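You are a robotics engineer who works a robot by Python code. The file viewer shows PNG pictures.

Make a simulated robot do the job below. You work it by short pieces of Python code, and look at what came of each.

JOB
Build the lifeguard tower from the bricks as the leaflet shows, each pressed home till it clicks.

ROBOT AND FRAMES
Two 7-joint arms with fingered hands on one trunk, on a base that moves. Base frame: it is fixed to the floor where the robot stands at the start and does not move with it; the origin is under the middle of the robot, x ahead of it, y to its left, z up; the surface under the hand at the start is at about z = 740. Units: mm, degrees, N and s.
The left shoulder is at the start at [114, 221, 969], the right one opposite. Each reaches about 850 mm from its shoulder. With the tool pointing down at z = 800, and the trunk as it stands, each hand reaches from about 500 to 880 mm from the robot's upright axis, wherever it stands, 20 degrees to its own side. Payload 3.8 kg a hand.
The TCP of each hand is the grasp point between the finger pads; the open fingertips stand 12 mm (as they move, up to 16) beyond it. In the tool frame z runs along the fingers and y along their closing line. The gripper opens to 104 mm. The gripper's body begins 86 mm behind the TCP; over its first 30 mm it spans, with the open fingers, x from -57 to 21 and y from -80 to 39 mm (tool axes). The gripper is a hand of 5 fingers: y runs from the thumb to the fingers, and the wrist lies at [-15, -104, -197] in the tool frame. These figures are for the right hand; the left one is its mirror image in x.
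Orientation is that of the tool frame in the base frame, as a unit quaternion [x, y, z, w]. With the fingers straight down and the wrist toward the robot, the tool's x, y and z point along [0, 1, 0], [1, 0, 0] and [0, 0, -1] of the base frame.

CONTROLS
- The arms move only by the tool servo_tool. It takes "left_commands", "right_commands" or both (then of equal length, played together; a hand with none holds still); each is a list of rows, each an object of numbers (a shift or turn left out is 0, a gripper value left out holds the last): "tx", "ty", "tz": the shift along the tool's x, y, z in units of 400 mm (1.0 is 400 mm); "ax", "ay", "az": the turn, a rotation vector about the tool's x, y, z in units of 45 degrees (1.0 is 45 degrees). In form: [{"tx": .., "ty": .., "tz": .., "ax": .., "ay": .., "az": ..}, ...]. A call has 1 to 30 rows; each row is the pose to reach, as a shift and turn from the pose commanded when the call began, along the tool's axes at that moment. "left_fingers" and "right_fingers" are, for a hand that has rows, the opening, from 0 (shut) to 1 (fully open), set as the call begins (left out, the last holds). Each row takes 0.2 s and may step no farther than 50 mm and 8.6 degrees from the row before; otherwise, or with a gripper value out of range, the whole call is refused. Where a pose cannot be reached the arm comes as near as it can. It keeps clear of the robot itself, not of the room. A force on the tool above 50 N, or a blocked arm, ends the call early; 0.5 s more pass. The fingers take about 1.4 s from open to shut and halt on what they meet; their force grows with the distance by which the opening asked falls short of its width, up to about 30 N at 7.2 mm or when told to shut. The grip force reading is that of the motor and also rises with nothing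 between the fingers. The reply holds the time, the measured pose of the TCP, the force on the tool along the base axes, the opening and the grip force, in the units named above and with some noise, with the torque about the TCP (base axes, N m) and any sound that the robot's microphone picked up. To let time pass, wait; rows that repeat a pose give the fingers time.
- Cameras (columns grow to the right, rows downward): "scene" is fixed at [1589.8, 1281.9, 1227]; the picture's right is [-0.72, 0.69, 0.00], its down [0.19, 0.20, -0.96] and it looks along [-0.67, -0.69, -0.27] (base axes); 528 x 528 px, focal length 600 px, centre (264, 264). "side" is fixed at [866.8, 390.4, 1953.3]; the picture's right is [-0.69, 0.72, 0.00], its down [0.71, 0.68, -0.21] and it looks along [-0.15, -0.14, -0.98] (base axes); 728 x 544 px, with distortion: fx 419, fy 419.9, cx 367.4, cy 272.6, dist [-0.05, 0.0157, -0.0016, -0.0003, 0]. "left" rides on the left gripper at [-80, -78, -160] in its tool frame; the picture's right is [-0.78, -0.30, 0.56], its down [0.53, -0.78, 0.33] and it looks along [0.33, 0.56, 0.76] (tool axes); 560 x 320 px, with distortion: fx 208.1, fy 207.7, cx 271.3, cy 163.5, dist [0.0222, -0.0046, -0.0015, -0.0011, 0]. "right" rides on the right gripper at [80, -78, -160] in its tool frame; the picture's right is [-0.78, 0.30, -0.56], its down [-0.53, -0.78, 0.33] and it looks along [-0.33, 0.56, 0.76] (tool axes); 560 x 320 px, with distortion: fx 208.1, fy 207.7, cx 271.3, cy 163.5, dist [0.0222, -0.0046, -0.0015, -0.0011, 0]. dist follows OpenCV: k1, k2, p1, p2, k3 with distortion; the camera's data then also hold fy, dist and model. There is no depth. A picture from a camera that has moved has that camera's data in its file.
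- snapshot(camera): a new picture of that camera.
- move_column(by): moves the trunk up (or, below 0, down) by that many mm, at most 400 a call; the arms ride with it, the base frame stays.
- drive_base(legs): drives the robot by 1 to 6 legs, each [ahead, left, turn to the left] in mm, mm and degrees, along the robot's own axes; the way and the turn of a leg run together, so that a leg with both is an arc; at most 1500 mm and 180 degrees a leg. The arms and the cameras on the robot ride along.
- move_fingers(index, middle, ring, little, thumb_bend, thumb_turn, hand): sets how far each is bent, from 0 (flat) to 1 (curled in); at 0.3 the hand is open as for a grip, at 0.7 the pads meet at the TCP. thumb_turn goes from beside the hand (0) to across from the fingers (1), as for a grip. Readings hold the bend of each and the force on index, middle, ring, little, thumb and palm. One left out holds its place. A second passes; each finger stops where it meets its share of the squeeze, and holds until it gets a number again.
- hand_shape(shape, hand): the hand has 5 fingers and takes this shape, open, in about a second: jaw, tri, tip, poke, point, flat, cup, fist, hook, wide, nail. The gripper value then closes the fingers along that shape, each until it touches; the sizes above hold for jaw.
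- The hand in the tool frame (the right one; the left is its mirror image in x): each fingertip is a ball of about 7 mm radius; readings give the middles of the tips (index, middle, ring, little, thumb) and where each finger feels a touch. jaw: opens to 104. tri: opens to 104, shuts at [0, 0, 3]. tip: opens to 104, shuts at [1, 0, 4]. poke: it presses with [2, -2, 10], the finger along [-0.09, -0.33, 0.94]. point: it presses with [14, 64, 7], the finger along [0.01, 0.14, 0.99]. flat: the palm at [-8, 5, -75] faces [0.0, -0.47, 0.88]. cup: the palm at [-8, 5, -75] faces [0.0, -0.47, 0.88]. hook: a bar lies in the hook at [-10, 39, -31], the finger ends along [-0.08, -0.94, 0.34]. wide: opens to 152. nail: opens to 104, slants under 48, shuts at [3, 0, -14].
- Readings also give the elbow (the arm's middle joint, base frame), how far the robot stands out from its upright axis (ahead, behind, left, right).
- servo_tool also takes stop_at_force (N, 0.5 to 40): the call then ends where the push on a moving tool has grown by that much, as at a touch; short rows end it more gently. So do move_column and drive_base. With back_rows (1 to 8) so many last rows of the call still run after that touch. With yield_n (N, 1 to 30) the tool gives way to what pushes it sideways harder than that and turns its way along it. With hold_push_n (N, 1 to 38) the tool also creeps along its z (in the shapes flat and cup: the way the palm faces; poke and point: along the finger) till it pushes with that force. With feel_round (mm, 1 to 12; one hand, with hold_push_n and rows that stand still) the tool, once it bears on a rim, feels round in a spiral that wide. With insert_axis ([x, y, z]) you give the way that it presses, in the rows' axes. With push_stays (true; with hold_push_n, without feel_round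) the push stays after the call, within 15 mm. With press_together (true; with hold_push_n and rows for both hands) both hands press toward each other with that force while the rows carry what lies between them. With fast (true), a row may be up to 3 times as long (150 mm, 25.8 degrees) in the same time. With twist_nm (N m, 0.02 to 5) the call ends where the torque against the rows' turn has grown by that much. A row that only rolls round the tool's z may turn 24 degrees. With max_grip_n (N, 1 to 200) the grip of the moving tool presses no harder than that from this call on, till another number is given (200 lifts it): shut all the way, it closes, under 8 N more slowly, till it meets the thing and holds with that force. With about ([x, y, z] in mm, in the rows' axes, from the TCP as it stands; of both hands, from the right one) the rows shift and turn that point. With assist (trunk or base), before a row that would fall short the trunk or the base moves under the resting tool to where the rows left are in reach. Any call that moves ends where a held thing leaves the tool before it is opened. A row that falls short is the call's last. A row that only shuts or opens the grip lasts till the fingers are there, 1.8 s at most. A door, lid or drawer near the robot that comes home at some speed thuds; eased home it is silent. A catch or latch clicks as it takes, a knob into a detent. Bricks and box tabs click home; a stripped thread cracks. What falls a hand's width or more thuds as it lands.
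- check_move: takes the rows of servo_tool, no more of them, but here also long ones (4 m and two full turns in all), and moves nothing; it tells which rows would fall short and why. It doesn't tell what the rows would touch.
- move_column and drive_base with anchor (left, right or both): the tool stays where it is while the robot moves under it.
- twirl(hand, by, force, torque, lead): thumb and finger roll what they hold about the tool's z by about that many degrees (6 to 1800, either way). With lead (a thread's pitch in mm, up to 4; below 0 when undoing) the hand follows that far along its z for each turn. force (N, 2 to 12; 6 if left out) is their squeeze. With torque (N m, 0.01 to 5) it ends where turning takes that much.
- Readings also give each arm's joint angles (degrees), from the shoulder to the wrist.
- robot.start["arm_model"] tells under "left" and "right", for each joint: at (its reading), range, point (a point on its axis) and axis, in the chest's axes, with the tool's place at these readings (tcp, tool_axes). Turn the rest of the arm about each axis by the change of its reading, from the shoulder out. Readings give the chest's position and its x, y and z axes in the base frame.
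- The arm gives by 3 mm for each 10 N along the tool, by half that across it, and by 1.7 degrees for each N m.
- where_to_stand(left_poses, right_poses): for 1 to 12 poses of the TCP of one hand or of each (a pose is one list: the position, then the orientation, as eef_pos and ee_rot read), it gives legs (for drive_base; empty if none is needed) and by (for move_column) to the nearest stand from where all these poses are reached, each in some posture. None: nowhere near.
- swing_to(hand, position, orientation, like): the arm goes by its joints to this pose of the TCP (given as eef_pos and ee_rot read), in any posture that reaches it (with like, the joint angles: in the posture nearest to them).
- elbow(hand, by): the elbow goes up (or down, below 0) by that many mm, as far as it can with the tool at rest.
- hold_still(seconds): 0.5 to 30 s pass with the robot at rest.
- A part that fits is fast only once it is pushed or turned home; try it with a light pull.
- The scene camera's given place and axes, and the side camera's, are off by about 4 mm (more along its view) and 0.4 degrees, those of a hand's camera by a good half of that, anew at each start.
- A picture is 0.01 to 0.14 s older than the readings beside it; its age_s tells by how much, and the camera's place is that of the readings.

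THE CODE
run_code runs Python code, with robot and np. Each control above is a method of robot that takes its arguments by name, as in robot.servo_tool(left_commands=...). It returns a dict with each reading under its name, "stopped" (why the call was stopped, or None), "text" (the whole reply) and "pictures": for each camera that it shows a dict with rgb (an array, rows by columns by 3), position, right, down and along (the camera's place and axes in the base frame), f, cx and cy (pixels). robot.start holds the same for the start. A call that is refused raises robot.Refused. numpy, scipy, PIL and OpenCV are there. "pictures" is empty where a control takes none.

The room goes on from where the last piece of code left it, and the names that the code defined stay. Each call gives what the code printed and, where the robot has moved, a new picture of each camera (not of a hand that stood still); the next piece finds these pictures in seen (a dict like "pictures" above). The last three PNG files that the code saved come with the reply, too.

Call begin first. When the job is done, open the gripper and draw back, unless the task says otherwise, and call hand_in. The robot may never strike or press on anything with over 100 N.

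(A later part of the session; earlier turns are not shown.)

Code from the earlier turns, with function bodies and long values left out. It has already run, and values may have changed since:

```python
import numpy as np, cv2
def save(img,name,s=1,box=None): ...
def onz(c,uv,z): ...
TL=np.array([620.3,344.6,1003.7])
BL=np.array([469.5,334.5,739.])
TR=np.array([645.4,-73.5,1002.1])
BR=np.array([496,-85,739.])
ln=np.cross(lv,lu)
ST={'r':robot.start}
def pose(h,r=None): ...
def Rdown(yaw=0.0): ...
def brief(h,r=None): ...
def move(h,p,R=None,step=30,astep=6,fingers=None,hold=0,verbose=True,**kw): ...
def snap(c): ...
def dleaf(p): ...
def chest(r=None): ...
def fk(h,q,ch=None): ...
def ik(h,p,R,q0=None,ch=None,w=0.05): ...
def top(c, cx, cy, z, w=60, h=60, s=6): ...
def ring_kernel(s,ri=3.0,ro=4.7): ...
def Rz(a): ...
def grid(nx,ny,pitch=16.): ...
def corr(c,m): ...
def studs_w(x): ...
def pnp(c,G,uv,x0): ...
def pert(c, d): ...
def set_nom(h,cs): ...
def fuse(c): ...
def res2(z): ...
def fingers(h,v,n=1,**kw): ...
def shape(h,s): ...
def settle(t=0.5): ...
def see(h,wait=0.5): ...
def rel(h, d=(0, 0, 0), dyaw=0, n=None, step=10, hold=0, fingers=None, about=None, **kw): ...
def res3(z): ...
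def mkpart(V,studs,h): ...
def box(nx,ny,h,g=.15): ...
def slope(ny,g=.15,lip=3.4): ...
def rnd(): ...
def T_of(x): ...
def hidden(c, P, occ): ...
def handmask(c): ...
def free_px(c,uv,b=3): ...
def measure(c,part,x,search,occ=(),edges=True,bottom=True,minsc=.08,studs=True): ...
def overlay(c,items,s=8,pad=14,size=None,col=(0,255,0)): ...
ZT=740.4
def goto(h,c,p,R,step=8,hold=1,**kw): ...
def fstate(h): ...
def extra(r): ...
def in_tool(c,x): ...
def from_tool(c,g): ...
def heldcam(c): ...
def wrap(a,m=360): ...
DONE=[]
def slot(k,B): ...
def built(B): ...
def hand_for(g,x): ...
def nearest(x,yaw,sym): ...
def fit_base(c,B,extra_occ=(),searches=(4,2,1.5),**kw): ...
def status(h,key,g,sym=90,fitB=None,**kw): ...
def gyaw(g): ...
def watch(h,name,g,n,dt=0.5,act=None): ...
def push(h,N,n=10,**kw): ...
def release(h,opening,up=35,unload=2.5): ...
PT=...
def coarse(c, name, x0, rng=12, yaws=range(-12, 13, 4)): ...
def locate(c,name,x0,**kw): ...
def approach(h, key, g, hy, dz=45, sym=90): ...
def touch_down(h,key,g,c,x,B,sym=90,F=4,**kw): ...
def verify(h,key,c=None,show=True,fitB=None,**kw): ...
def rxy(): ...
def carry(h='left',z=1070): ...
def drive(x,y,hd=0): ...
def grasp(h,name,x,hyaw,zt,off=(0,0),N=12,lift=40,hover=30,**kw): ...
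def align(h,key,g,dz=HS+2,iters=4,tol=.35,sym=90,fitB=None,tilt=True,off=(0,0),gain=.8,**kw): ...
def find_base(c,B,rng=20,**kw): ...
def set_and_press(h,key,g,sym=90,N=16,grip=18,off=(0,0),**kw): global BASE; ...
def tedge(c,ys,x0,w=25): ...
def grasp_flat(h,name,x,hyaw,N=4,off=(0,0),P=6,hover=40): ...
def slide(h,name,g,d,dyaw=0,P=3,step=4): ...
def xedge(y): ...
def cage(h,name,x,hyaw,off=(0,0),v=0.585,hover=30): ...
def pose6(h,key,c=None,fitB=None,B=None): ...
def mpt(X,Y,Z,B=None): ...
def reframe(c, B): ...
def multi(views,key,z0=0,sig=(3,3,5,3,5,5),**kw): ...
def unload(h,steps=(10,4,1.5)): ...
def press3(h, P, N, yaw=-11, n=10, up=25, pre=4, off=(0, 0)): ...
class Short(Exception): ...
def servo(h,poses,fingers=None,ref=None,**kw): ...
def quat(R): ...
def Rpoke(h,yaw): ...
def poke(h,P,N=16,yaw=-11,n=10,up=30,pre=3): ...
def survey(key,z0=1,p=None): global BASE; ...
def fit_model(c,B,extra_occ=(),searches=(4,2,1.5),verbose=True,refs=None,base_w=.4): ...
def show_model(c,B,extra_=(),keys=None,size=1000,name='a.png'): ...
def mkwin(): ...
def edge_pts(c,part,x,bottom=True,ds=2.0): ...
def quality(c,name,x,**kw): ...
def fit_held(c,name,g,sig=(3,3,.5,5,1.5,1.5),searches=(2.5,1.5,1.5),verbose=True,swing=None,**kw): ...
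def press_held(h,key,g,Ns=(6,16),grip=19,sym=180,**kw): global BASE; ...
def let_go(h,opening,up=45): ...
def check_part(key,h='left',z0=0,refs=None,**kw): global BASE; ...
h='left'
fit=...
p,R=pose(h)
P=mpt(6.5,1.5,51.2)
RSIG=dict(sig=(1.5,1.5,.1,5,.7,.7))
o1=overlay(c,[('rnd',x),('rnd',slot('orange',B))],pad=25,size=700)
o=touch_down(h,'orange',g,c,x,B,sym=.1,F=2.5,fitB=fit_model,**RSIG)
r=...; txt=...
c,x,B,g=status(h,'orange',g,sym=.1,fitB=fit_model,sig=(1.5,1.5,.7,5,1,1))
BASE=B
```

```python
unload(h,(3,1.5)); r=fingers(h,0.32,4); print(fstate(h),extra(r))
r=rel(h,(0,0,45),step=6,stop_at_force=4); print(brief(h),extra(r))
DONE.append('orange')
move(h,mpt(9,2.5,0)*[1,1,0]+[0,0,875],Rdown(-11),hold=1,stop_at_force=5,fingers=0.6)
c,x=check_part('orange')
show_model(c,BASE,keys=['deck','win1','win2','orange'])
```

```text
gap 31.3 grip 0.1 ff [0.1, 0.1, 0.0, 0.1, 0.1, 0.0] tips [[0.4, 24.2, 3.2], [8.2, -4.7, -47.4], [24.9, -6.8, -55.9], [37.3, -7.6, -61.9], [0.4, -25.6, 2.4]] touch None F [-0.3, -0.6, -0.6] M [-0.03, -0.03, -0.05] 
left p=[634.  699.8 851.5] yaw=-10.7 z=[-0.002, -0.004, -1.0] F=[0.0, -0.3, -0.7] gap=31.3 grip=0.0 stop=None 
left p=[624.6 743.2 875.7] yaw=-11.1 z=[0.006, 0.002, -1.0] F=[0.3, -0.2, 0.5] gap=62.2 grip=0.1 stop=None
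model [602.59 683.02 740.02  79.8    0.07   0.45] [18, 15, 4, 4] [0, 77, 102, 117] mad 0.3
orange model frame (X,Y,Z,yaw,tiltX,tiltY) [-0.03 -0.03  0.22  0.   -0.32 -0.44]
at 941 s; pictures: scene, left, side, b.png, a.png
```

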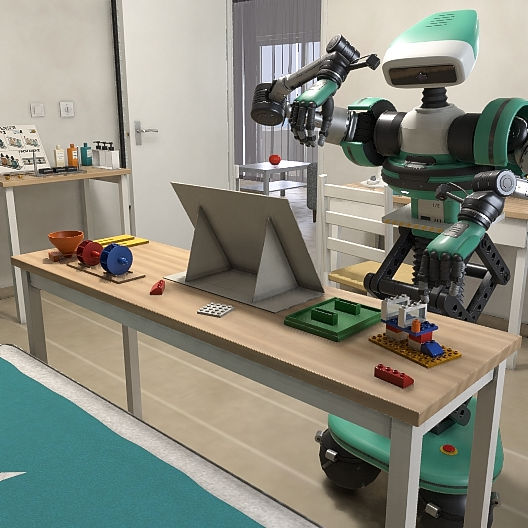

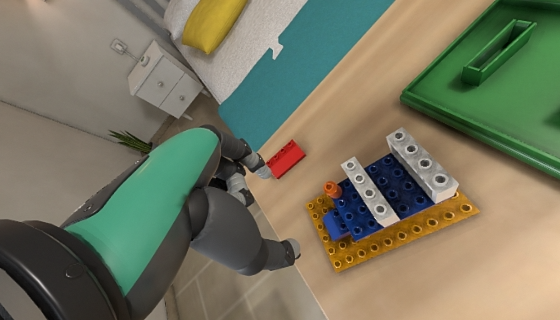

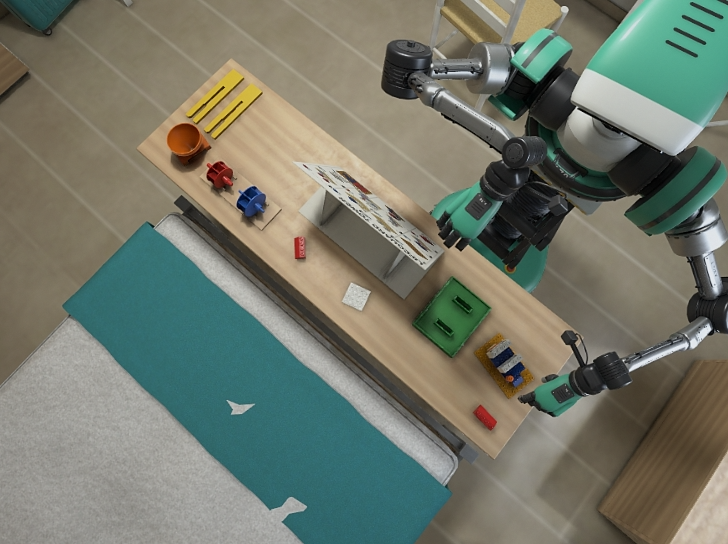

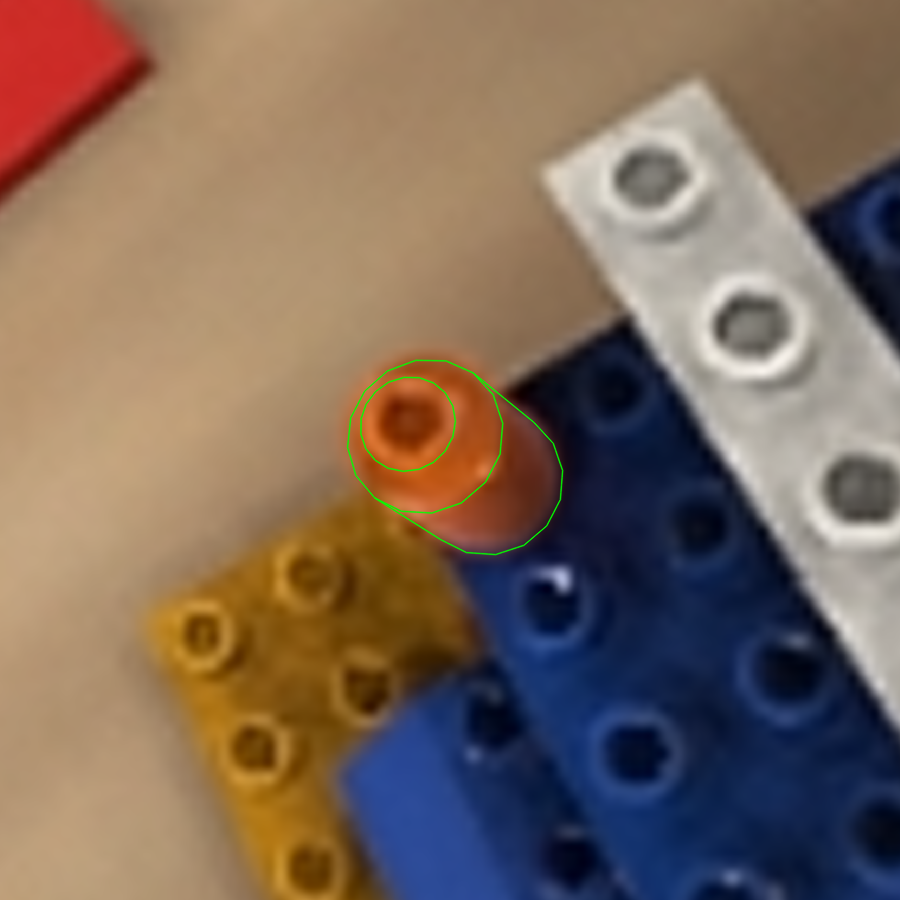

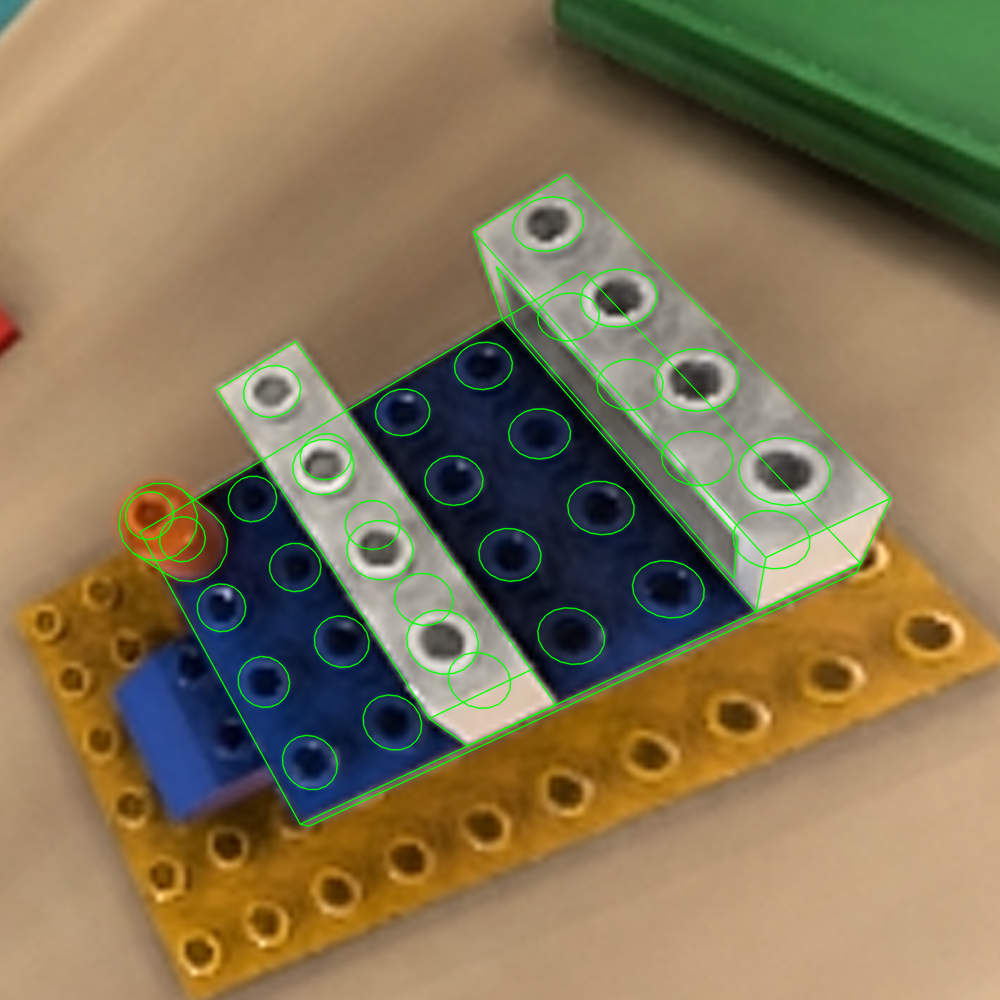

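```python
am=robot.start['arm_model']['left']; print(am)
p,R,J=fk(h,ST['r'][h+'_joint angles']); print(np.round(J))
print({k:v for k,v in ST['r'].items() if 'chest' in k})
sd=snap('side'); sc=snap('scene')
save(np.hstack([top(sd,740,130,ZT+6,220,130,2.5)]),'a.png'); save(np.hstack([top(sc,740,130,ZT+6,220,130,2.5)]),'b.png')
```

```text
{'at': [40.91, 79.48, 39.34, 116.5, 90.28, -113.48, 21.43], 'range': [[-66.0, 170.0], [-23.0, 147.0], [-147.0, 147.0], [2.0, 144.0], [-164.0, 164.0], [-115.0, 115.0], [-172.0, 172.0]], 'point': [[39.6, 152.0, 0.2], [39.6, 221.0, 0.2], [50.1, 307.1, -11.9], [79.7, 511.5, -11.2], [96.1, 503.9, 96.4], [119.4, 429.1, 305.2], [166.3, 429.1, 276.6]], 'axis': [[0.0, -1.0, -0.0001], [0.7555, 0.0, 0.6551], [-0.1196, -0.9832, 0.1378], [0.9771, -0.1411, -0.1592], [-0.1041, 0.3352, -0.9364], [-0.1902, -0.9308, -0.3121], [-0.8539, 0.0, 0.5204]], 'slides': [False, False, False, False, False, False, False], 'tcp': [289.2, 414.1, 160.4], 'tool_axes': [[0.0001, 1.0, 0.0001], [0.9295, -0.0001, 0.3688], [0.3688, 0.0, -0.9295]]}
[[ 151.  574. 1128.]
 [ 151.  643. 1128.]
 [ 165.  723. 1095.]
 [ 225.  906. 1020.]
 [ 331.  881. 1030.]
 [ 524.  778. 1073.]
 [ 557.  772. 1029.]]
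{'chest position': [112.0, 422.5, 1134.6], 'chest axes': [[0.9868, -0.0006, -0.1618], [0.0006, 1.0, -0.0001], [0.1618, 0.0, 0.9868]]}
at 941 s; pictures: a.png, b.png
```

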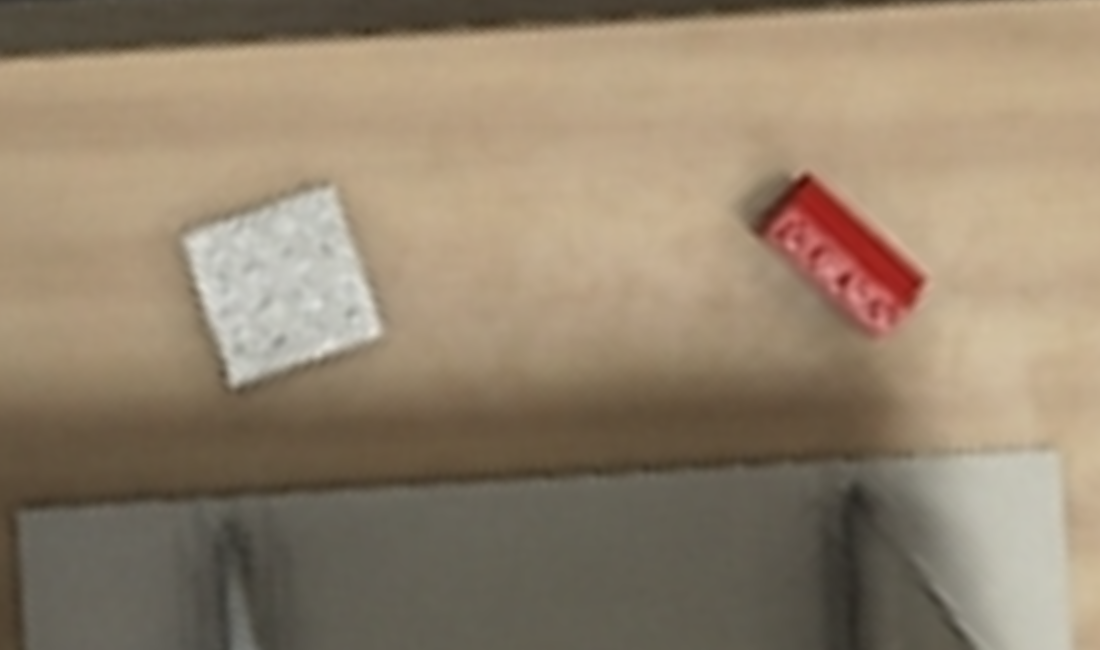

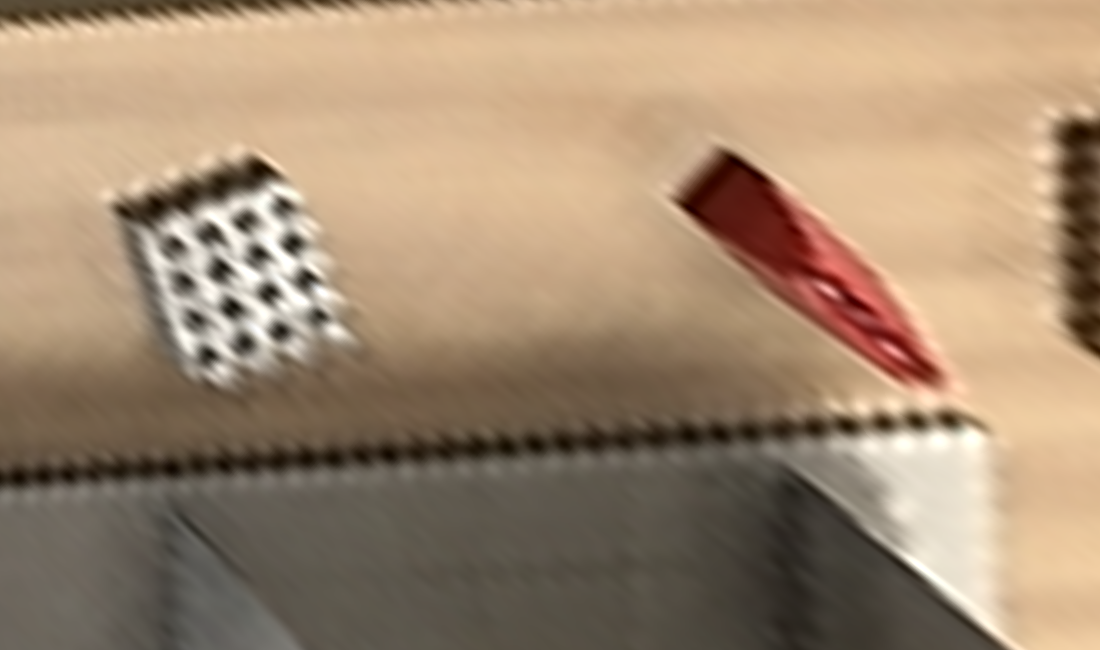

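```python
print(TL,TR,BL,BR,ln)
def onleaf(c,uv):
    a=onz(c,uv,700.); a=np.array(a).ravel(); o=np.array(c['position']); t=-dleaf(o)/((a-o)@ln); return o+t*(a-o)
apL=onleaf(sc,(537/2,433/2)); apR=onleaf(sc,(401/2,411/2)); print(apL,apR, onz(sc,(255,302.5),742),onz(sc,(186,280),742))
def tripts(a,b,c,n=14): return np.array([a+(b-a)*i/n+(c-a)*j/n for i in range(n+1) for j in range(n+1-i)])
LEAF=np.vstack([tripts(TL,TR,BL,40),tripts(BR,TR,BL,40),tripts(apL,np.array([662,258,742.]),np.array([475,250,742.])),tripts(apR,np.array([678,8,742.]),np.array([490,0,742.]))])
from scipy.spatial import cKDTree
LT=cKDTree(LEAF)
def clear(h,q,ch=None):
    p,R,J=fk(h,q,ch); s_=-1 if h=='left' else 1
    seg=lambda a,b:LT.query(np.linspace(a,b,15))[0].min()
    cam=p+R@np.array([s_*80,-78,-160.])
    return dict(upper=round(seg(J[1],J[3])),fore=round(seg(J[3],J[5])),hand=round(seg(J[5],p)),cam=round(seg(cam,J[6])))
def chest_at(x,y,hd,dz=0):
    cp,cR=chest(); b=rxy(); Rr=Rz(hd-b[2]); return Rr@(cp-np.r_[b[:2],0])+[x,y,dz],Rr@cR
q0=np.array(ST['r'][h+'_joint angles'])
for st in [(95,420,0),(130,420,0),(130,420,-20),(130,500,-30),(120,450,-40),(120,350,-30)]:
    ch=chest_at(*st); print(st)
    for P,yw in [((755.6,237.2,748),-70),((765,420,748),-60),((765,600,748),-30)]:
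        q,e=ik(h,np.array(P,float),Rdown(yw),q0,ch); print('   ',P,np.round(q),round(e,1),clear(h,q,ch),np.round(fk(h,q,ch)[2][3]))
```

```text
[ 620.3  344.6 1003.7] [ 645.4  -73.5 1002.1] [469.5 334.5 739. ] [496. -85. 739.] [-0.87 -0.05  0.5 ]
[590.81 259.94 942.79] [604.34  11.35 939.19] [653.14 277.51 742.  ] [663.06  13.54 742.  ]
(95, 420, 0)
    (755.6, 237.2, 748) [ 75. -23. -41.  11.  58. -42. -53.] 39.5 {'upper': 268, 'fore': 52, 'hand': 71, 'cam': 36} [ 399.  509. 1041.]
    (765, 420, 748) [ 69.  -2. -38.  30.  59. -58. -50.] 0.0 {'upper': 324, 'fore': 202, 'hand': 192, 'cam': 131} [ 415.  613. 1001.]
    (765, 600, 748) [ 55.  26. -40.  63.  52. -56. -14.] 0.0 {'upper': 456, 'fore': 332, 'hand': 330, 'cam': 241} [364. 749. 956.]
(130, 420, 0)
    (755.6, 237.2, 748) [ 76. -23. -55.  11.  72. -45. -51.] 18.7 {'upper': 243, 'fore': 55, 'hand': 84, 'cam': 39} [ 432.  504. 1042.]
    (765, 420, 748) [ 60.   7. -44.  53.  58. -60. -37.] 0.0 {'upper': 350, 'fore': 210, 'hand': 192, 'cam': 131} [428. 658. 962.]
    (765, 600, 748) [ 50.  31. -40.  75.  51. -57.  -8.] 0.0 {'upper': 473, 'fore': 332, 'hand': 330, 'cam': 241} [372. 776. 945.]
(130, 420, -20)
    (755.6, 237.2, 748) [ 59.  12. -44.  56.  56. -58. -28.] 0.0 {'upper': 241, 'fore': 91, 'hand': 95, 'cam': 54} [495. 567. 958.]
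    (765, 420, 748) [ 44.  39. -36.  81.  62. -59. -23.] 0.0 {'upper': 388, 'fore': 211, 'hand': 192, 'cam': 131} [462. 716. 946.]
    (765, 600, 748) [ 21.  63. -23.  95.  59. -47.   6.] 0.0 {'upper': 458, 'fore': 332, 'hand': 330, 'cam': 241} [400. 828. 994.]
(130, 500, -30)
    (755.6, 237.2, 748) [ 60.  15. -43.  55.  52. -56. -21.] 0.0 {'upper': 258, 'fore': 100, 'hand': 95, 'cam': 54} [522. 592. 963.]
    (765, 420, 748) [ 40.  44. -35.  86.  58. -56. -11.] 0.0 {'upper': 419, 'fore': 211, 'hand': 192, 'cam': 131} [502. 759. 950.]
    (765, 600, 748) [  9.  71. -17. 103.  51. -44.  27.] 0.0 {'upper': 473, 'fore': 332, 'hand': 330, 'cam': 241} [ 450.  885. 1024.]
(120, 450, -40)
    (755.6, 237.2, 748) [ 46.  38. -36.  76.  58. -57. -15.] 0.0 {'upper': 267, 'fore': 105, 'hand': 95, 'cam': 54} [538. 605. 950.]
    (765, 420, 748) [ 16.  66. -19.  95.  72. -45. -11.] 0.0 {'upper': 392, 'fore': 211, 'hand': 192, 'cam': 131} [ 508.  757. 1006.]
    (765, 600, 748) [ 31. 103. -65. 105.  54. -13.  50.] 0.0 {'upper': 412, 'fore': 332, 'hand': 330, 'cam': 241} [ 489.  807. 1172.]
(120, 350, -30)
    (755.6, 237.2, 748) [ 45.  38. -36.  78.  63. -59. -25.] 0.0 {'upper': 245, 'fore': 95, 'hand': 95, 'cam': 54} [502. 574. 947.]
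    (765, 420, 748) [ 20.  60. -17.  90.  77. -52. -28.] 0.0 {'upper': 361, 'fore': 211, 'hand': 192, 'cam': 131} [454. 700. 984.]
    (765, 600, 748) [ 25.  97. -54.  94. 102. -15.  -8.] 0.0 {'upper': 395, 'fore': 332, 'hand': 330, 'cam': 241} [ 438.  759. 1145.]
at 941 s; pictures: none, as the robot has not moved
```

```python
move(h,[624,743,940],Rdown(-11))
drive(110,440,-30)
def cl(h='left'):
    q=np.array(ST['r'][h+'_joint angles']); return f"{np.round(q)} {clear(h,q)} elbow {np.round(fk(h,q)[2][3])}"
print(brief(h),cl(),cl('right'))
shape(h,'tri')
move(h,[765,450,860],Rdown(-70),step=20,stop_at_force=6); print(cl())
move(h,[765,330,830],Rdown(-70),step=15,hold=1,stop_at_force=5); print(cl())
c=see(h); wp=locate(c,'p44',[755.6,237.2,ZT,20,0,0],rng=7); save(overlay(c,[('p44',wp)],pad=20,size=800),'a.png'); print(fstate(h))
```

```text
left p=[623.4 742.5 940.5] yaw=-11.2 z=[-0.004, 0.002, -1.0] F=[-0.4, -0.8, -0.3] gap=62.2 grip=0.0 stop=None
at [107.5 434.7 -30.2] None 
left p=[728.5 452.1 940.7] yaw=-41.1 z=[-0.006, 0.004, -1.0] F=[-0.2, 0.8, 0.3] gap=62.2 grip=0.0 stop=None [ 40.  66. -19. 112.  64. -76.  18.] {'upper': 431, 'fore': 235, 'hand': 159, 'cam': 139} elbow [ 481.  786. 1032.] [ 116.   38.  -71.  116. -102.  102. -106.] {'upper': 508, 'fore': 413, 'hand': 205, 'cam': 339} elbow [ 174.  -32. 1207.]
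left p=[764.6 450.7 859.6] yaw=-70.1 z=[-0.002, -0.0, -1.0] F=[-1.2, -0.1, 0.0] gap=98.6 grip=0.1 stop=None
[ 42.  57. -22.  90.  79. -70. -29.] {'upper': 409, 'fore': 248, 'hand': 210, 'cam': 157} elbow [487. 751. 998.]
left p=[765.5 330.5 828.8] yaw=-70.0 z=[-0.002, -0.0, -1.0] F=[0.1, 0.1, 0.0] gap=98.6 grip=0.0 stop=None
[ 53.  39. -33.  80.  65. -68. -23.] {'upper': 327, 'fore': 150, 'hand': 145, 'cam': 55} elbow [512. 660. 973.]
p44 [751.12 240.93 740.4   19.04   0.     0.  ] studs [16] edges [137] mad 0.16
gap 98.6 grip 0.2 ff [0.0, 0.1, 0.0, 0.1, 0.0, 0.0] tips [[-8.9, 58.1, 3.0], [8.5, 58.7, 3.5], [24.9, -6.8, -55.9], [37.3, -7.6, -61.9], [0.1, -60.6, 1.8]] touch None F [0.1, -0.3, 0.4] M [0.0, 0.01, 0.01]
at 955 s; pictures: scene, right, left, side, a.png
```

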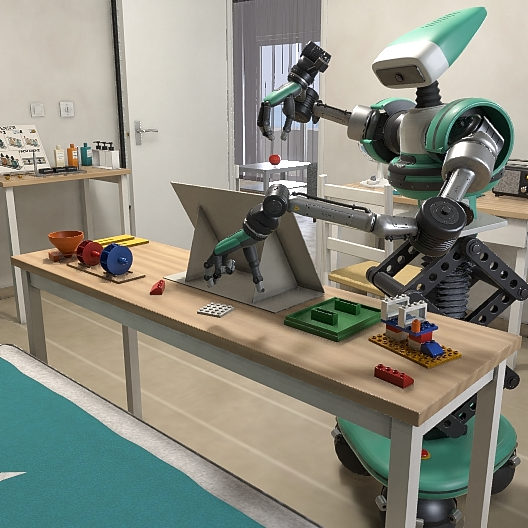

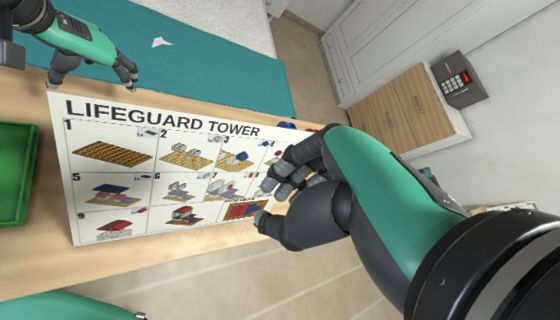

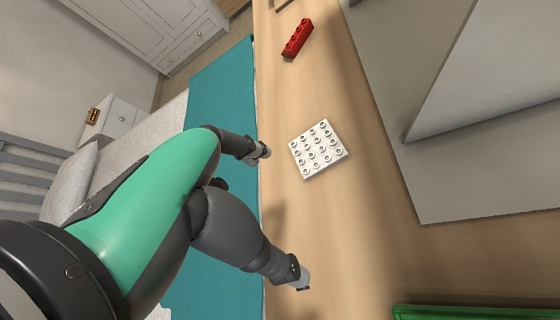

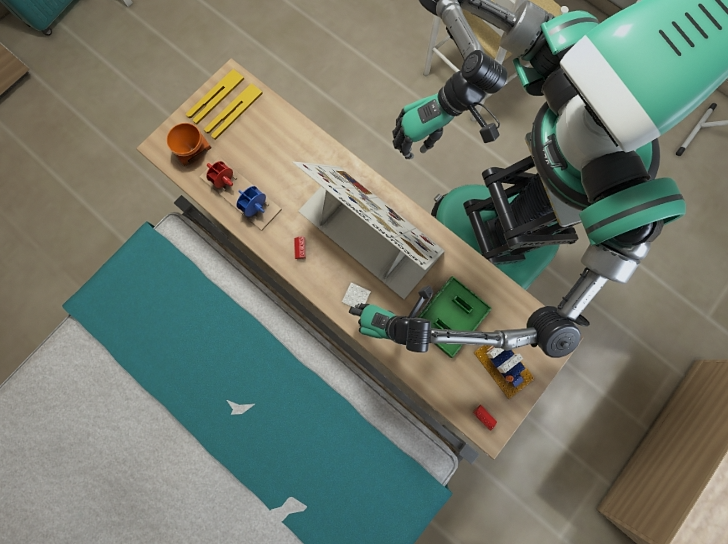

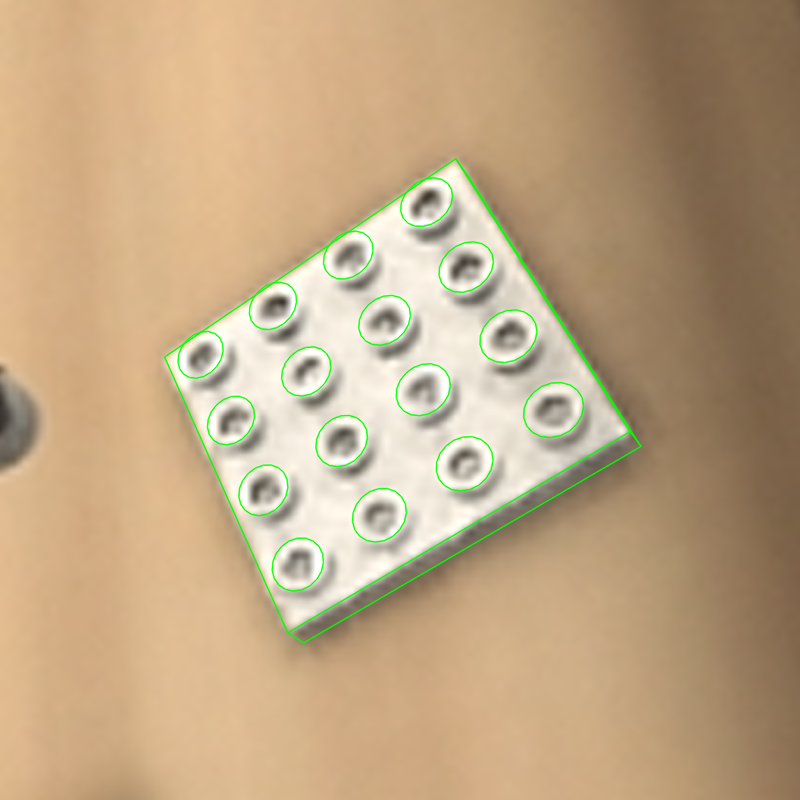

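```python
sR=locate(c,'s24',[763,18,ZT,-41,0,0],rng=8)
o0=overlay(c,[('s24',sR)],pad=12,size=700)
move(h,[760,330,778],Rdown(-71),step=12,stop_at_force=5,fingers=0.82); print(cl())
r=move(h,[wp[0],wp[1],772],Rdown(wp[3]-90),step=10,stop_at_force=4); print(cl(),fstate(h))
save(o0,'a.png')
```

```text
s24 [763.48  20.47 740.4  -41.35   0.    -0.  ] studs [4] edges [116] mad 0.31
left p=[760.1 329.2 779.4] yaw=-70.9 z=[0.003, -0.004, -1.0] F=[0.2, 0.2, 0.4] gap=85.3 grip=0.0 stop=None
[ 48.  38. -34.  77.  64. -63. -27.] {'upper': 328, 'fore': 149, 'hand': 126, 'cam': 74} elbow [501. 659. 956.]
left p=[750.2 240.7 771.9] yaw=-71.0 z=[0.006, 0.003, -1.0] F=[0.3, -0.4, 0.7] gap=85.3 grip=0.1 stop=None
[ 56.  25. -40.  66.  57. -61. -23.] {'upper': 256, 'fore': 88, 'hand': 95, 'cam': 57} elbow [508. 586. 957.] gap 85.3 grip 0.1 ff [0.0, 0.0, 0.0, 0.1, 0.0, 0.1] tips [[-8.2, 49.1, 4.0], [8.4, 49.6, 4.3], [24.9, -6.8, -55.9], [37.3, -7.6, -61.9], [0.3, -51.3, 2.8]] touch None F [0.3, -0.4, 0.7] M [-0.01, 0.02, -0.03]
at 962 s; pictures: scene, left, side, a.png
```

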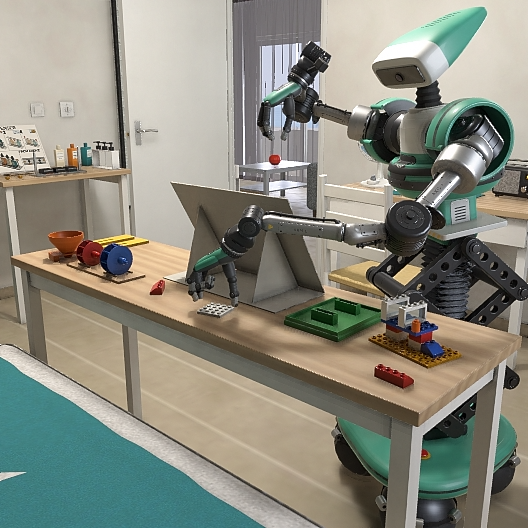

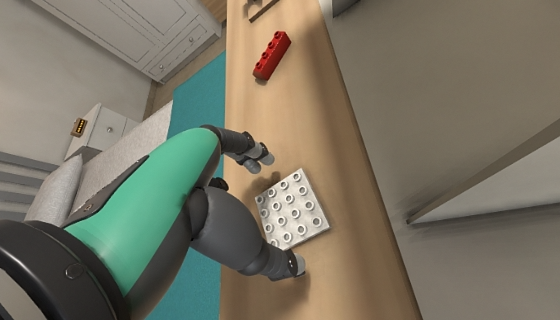

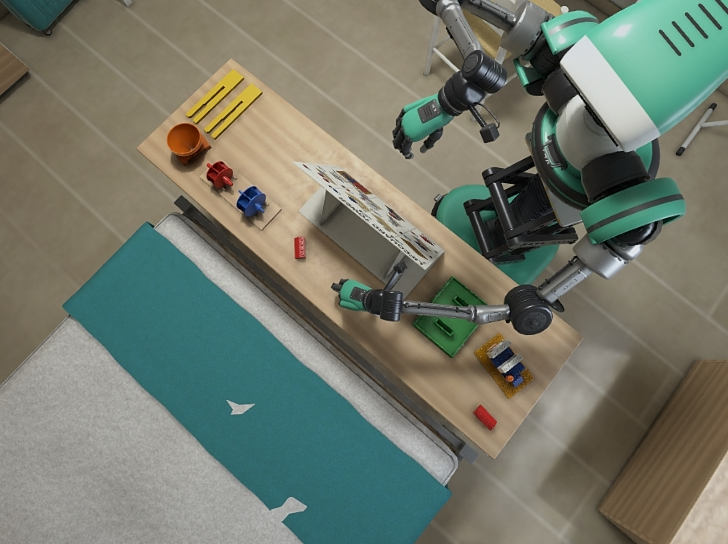

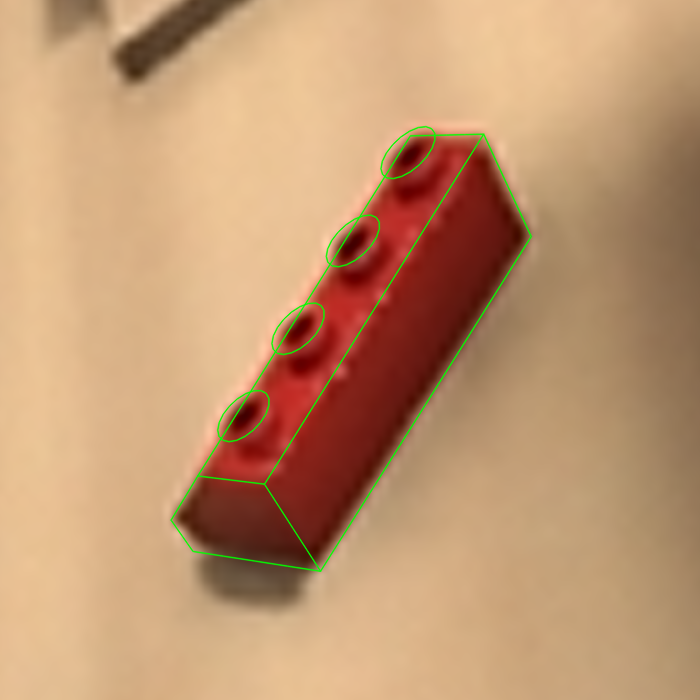

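```python
o=cage(h,'p44',wp,-90,off=(0,0),v=0.6,hover=28)
if o:
    c,x,g=o
    c,x,g=slide(h,'p44',g,(12,70),0,P=2); print(cl())
    save(overlay(c,[('p44',x)],pad=20,size=800),'a.png')
```

```text
p44 [751.78 239.96 740.4   19.07   0.     0.  ] studs [15] edges [91] mad 0.2
left p=[751.6 240.1 751.4] yaw=-71.0 z=[0.003, -0.006, -1.0] F=[0.5, 0.2, 1.5] gap=85.6 grip=0.0 stop=stopped 
gap 61.1 grip 0.8 ff [0.7, 1.1, 0.1, 0.0, 2.1, 0.0] tips [[-9.6, 37.5, 3.8], [9.9, 37.9, 3.9], [25.5, -6.8, -59.5], [35.4, -7.6, -65.1], [0.8, -37.8, 3.4]] touch [[-9.0, 31.8, 6.1], [10.9, 34.8, 9.3], None, None, [-0.8, -35.6, 8.0]] F [0.5, 0.0, 1.7] M [0.01, -0.02, 0.03] 
p44 [751.66 239.15 740.4   18.93   0.     0.  ] studs [13] edges [63] mad 0.2
caged [-0.53  0.26 10.96]
p44 [763.7  308.64 740.4   19.03   0.     0.  ] studs [13] edges [62] mad 0.2
  [-0.75  0.33 11.14] 60.8 [0.8, -0.8, 3.4] 
[ 50.  33. -35.  71.  63. -60. -29.] {'upper': 305, 'fore': 145, 'hand': 114, 'cam': 84} elbow [500. 636. 949.]
at 974 s; pictures: scene, left, side, a.png
```

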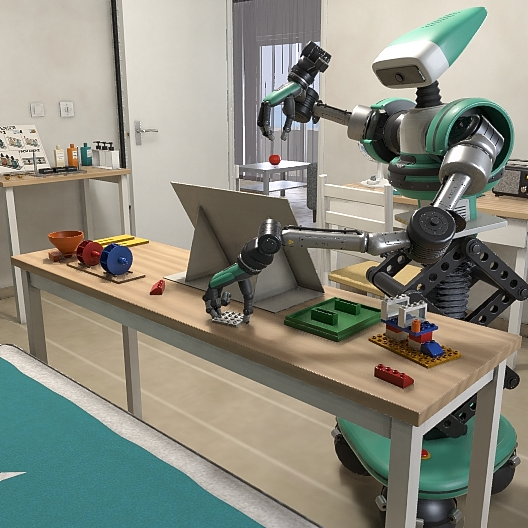

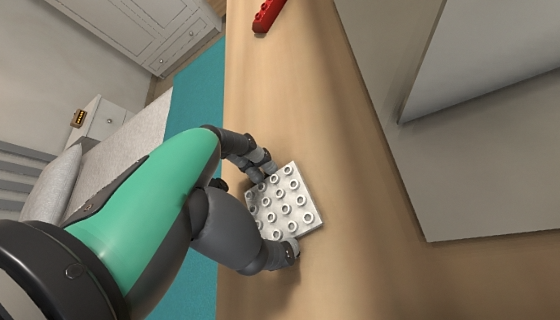

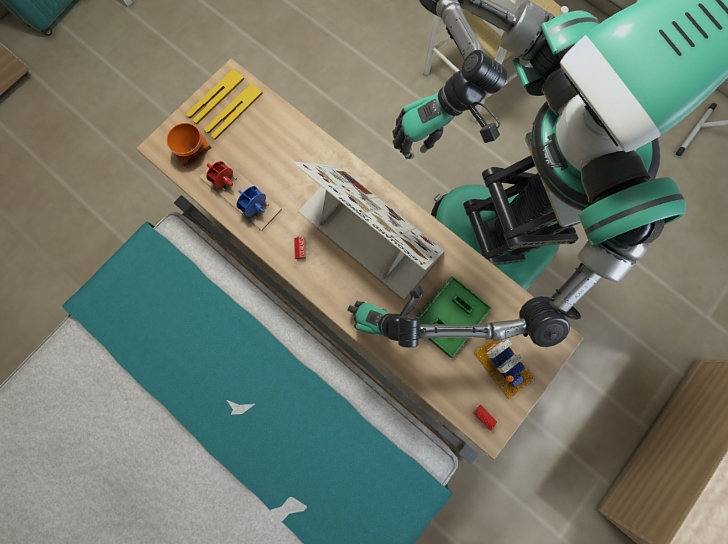

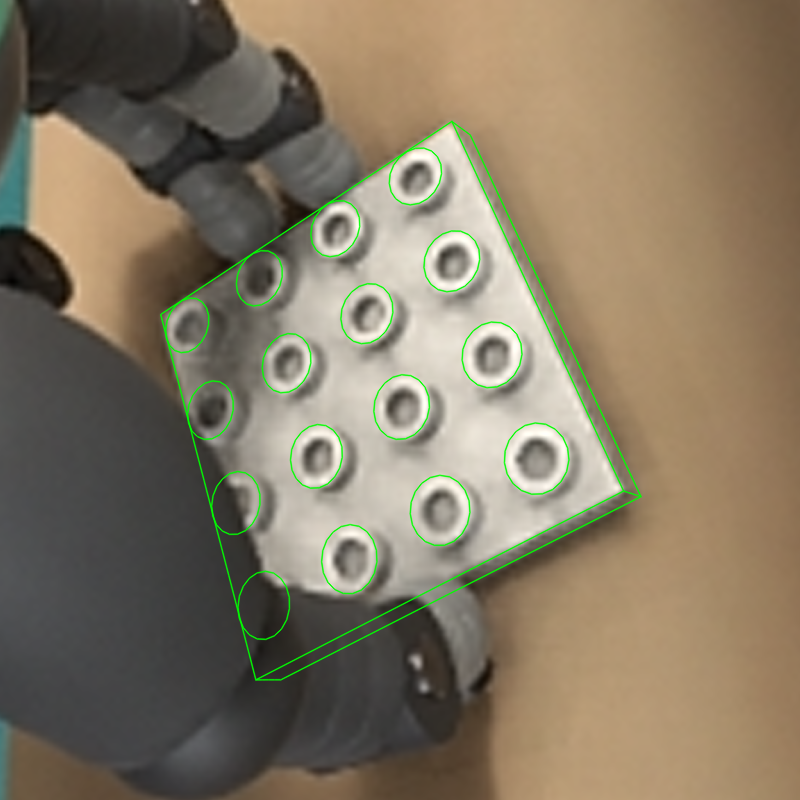

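```python
for d,dy in [((4,100),0),((0,100),0),((-15,85),20)]:
    c,x,g=slide(h,'p44',g,d,dy,P=2); print(cl())
    if np.hypot(*g[0][:2])>5: break
save(overlay(c,[('p44',x)],pad=20,size=800),'a.png'); wp=x
```

```text
p44 [766.79 408.58 740.4   19.13   0.     0.  ] studs [14] edges [63] mad 0.24
  [-0.99  0.25 11.02] 60.8 [-1.2, -0.9, 2.7] 
[ 39.  45. -28.  78.  72. -61. -36.] {'upper': 377, 'fore': 219, 'hand': 185, 'cam': 144} elbow [482. 709. 955.]
p44 [767.96 509.85 740.4   19.03   0.     0.  ] studs [14] edges [65] mad 0.2
  [-0.87  0.18 11.41] 60.8 [-0.2, -0.2, 1.0] 
[ 28.  56. -18.  81.  84. -60. -46.] {'upper': 423, 'fore': 304, 'hand': 274, 'cam': 233} elbow [458. 768. 975.]
p44 [752.44 594.1  740.4   38.66   0.     0.  ] studs [14] edges [64] mad 0.15
  [-1.03  0.33 11.43] 60.8 [-0.1, -1.0, 2.5] 
[ -2.  70.  -1.  92.  86. -44. -27.] {'upper': 449, 'fore': 355, 'hand': 342, 'cam': 271} elbow [ 415.  835. 1023.]
at 992 s; pictures: scene, left, side, a.png
```

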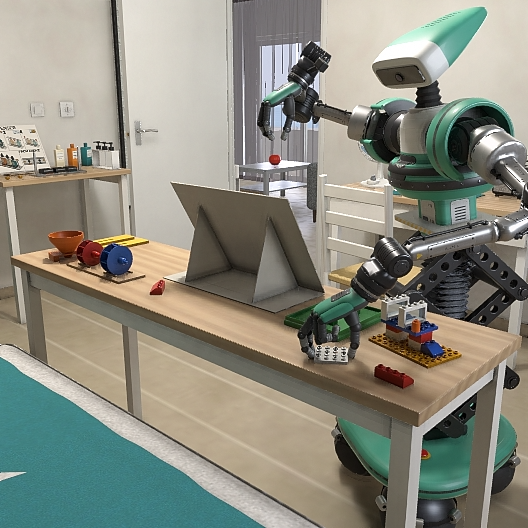

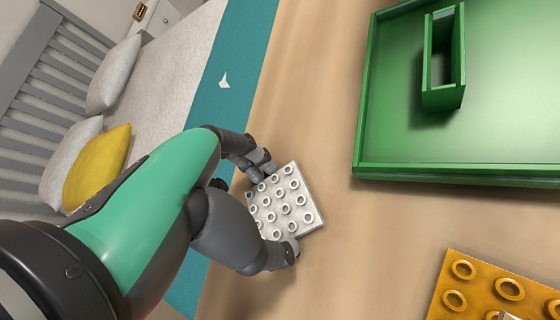

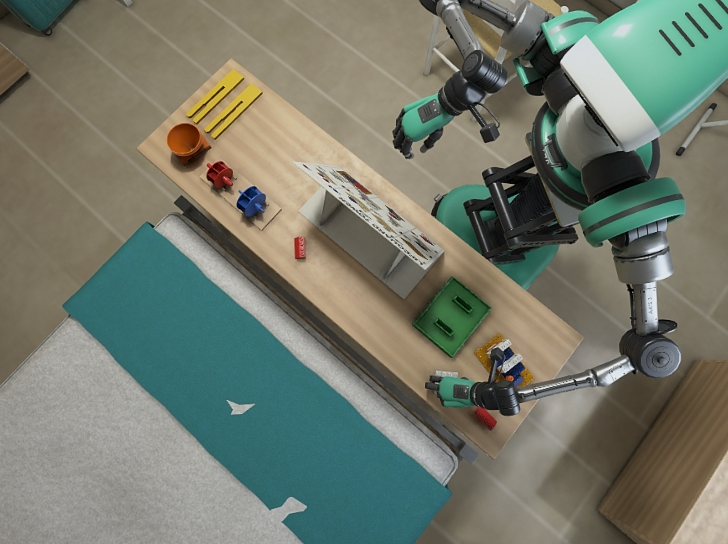

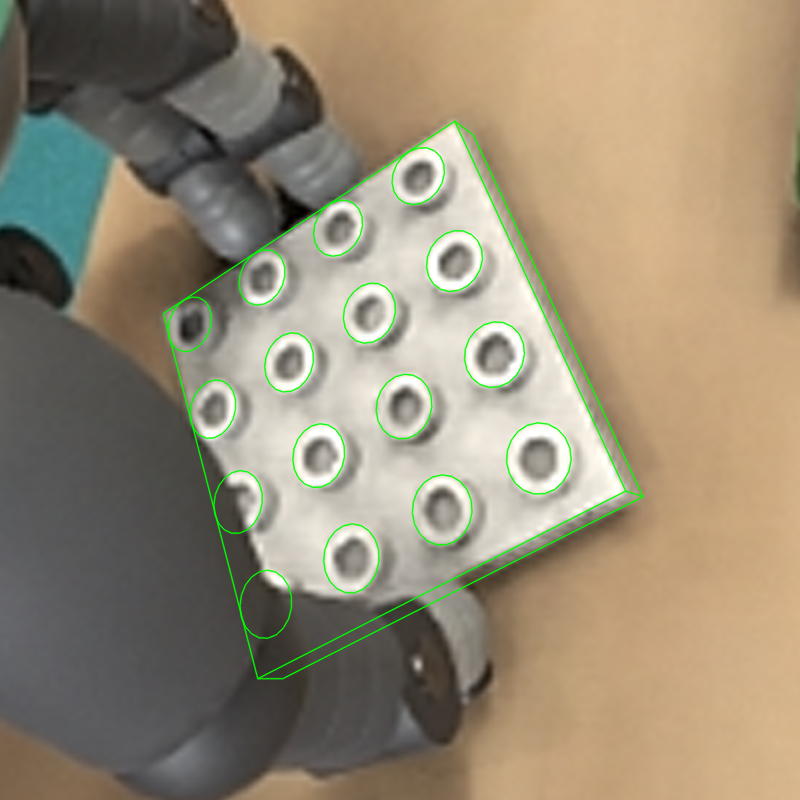

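```python
r=rel(h,(0,0,1.5),n=2); r=fingers(h,0.8,3); r=rel(h,(0,0,40),step=6)
shape(h,'nail'); settle(.5)
for v in (0.46,0.40,0.33):
    fingers(h,v,3); settle(.5); print(v,fstate(h))
c=see(h); wp=fit(c,'p44',wp)
save(c['rgb'],'a.png',4,box=(180,110,380,290))
sc=snap('scene'); save(sc['rgb'],'b.png',8,box=(280,280,400,380))
```

```text
0.46 gap 48.3 grip 0.1 ff [0.0, 0.0, 0.0, 0.1, 0.0, 0.0] tips [[-1.3, 30.9, -13.5], [8.4, -4.1, -47.3], [24.4, -6.3, -55.2], [35.2, -8.5, -60.7], [-1.0, -31.5, -12.9]] touch None F [-0.2, 0.1, 0.3] M [0.01, -0.01, 0.0]
0.4 gap 43.1 grip 0.0 ff [0.1, 0.0, 0.1, 0.1, 0.0, 0.0] tips [[-1.4, 28.3, -13.7], [8.4, -4.1, -47.3], [24.4, -6.3, -55.2], [35.2, -8.5, -60.7], [-1.4, -29.6, -15.0]] touch None F [-0.3, -0.4, -0.3] M [0.02, 0.01, -0.02]
0.33 gap 34.7 grip 0.1 ff [0.1, 0.1, 0.1, 0.1, 0.0, 0.1] tips [[-1.7, 25.0, -13.0], [8.4, -4.1, -47.3], [24.4, -6.3, -55.2], [36.0, -8.5, -61.9], [-0.9, -24.5, -14.9]] touch None F [0.1, 0.1, 0.0] M [0.0, 0.04, 0.01]
p44 [752.74 594.84 740.4   38.65   0.     0.  ] studs [15] edges [143] mad 0.41
at 1004 s; pictures: scene, left, side, a.png, b.png
```

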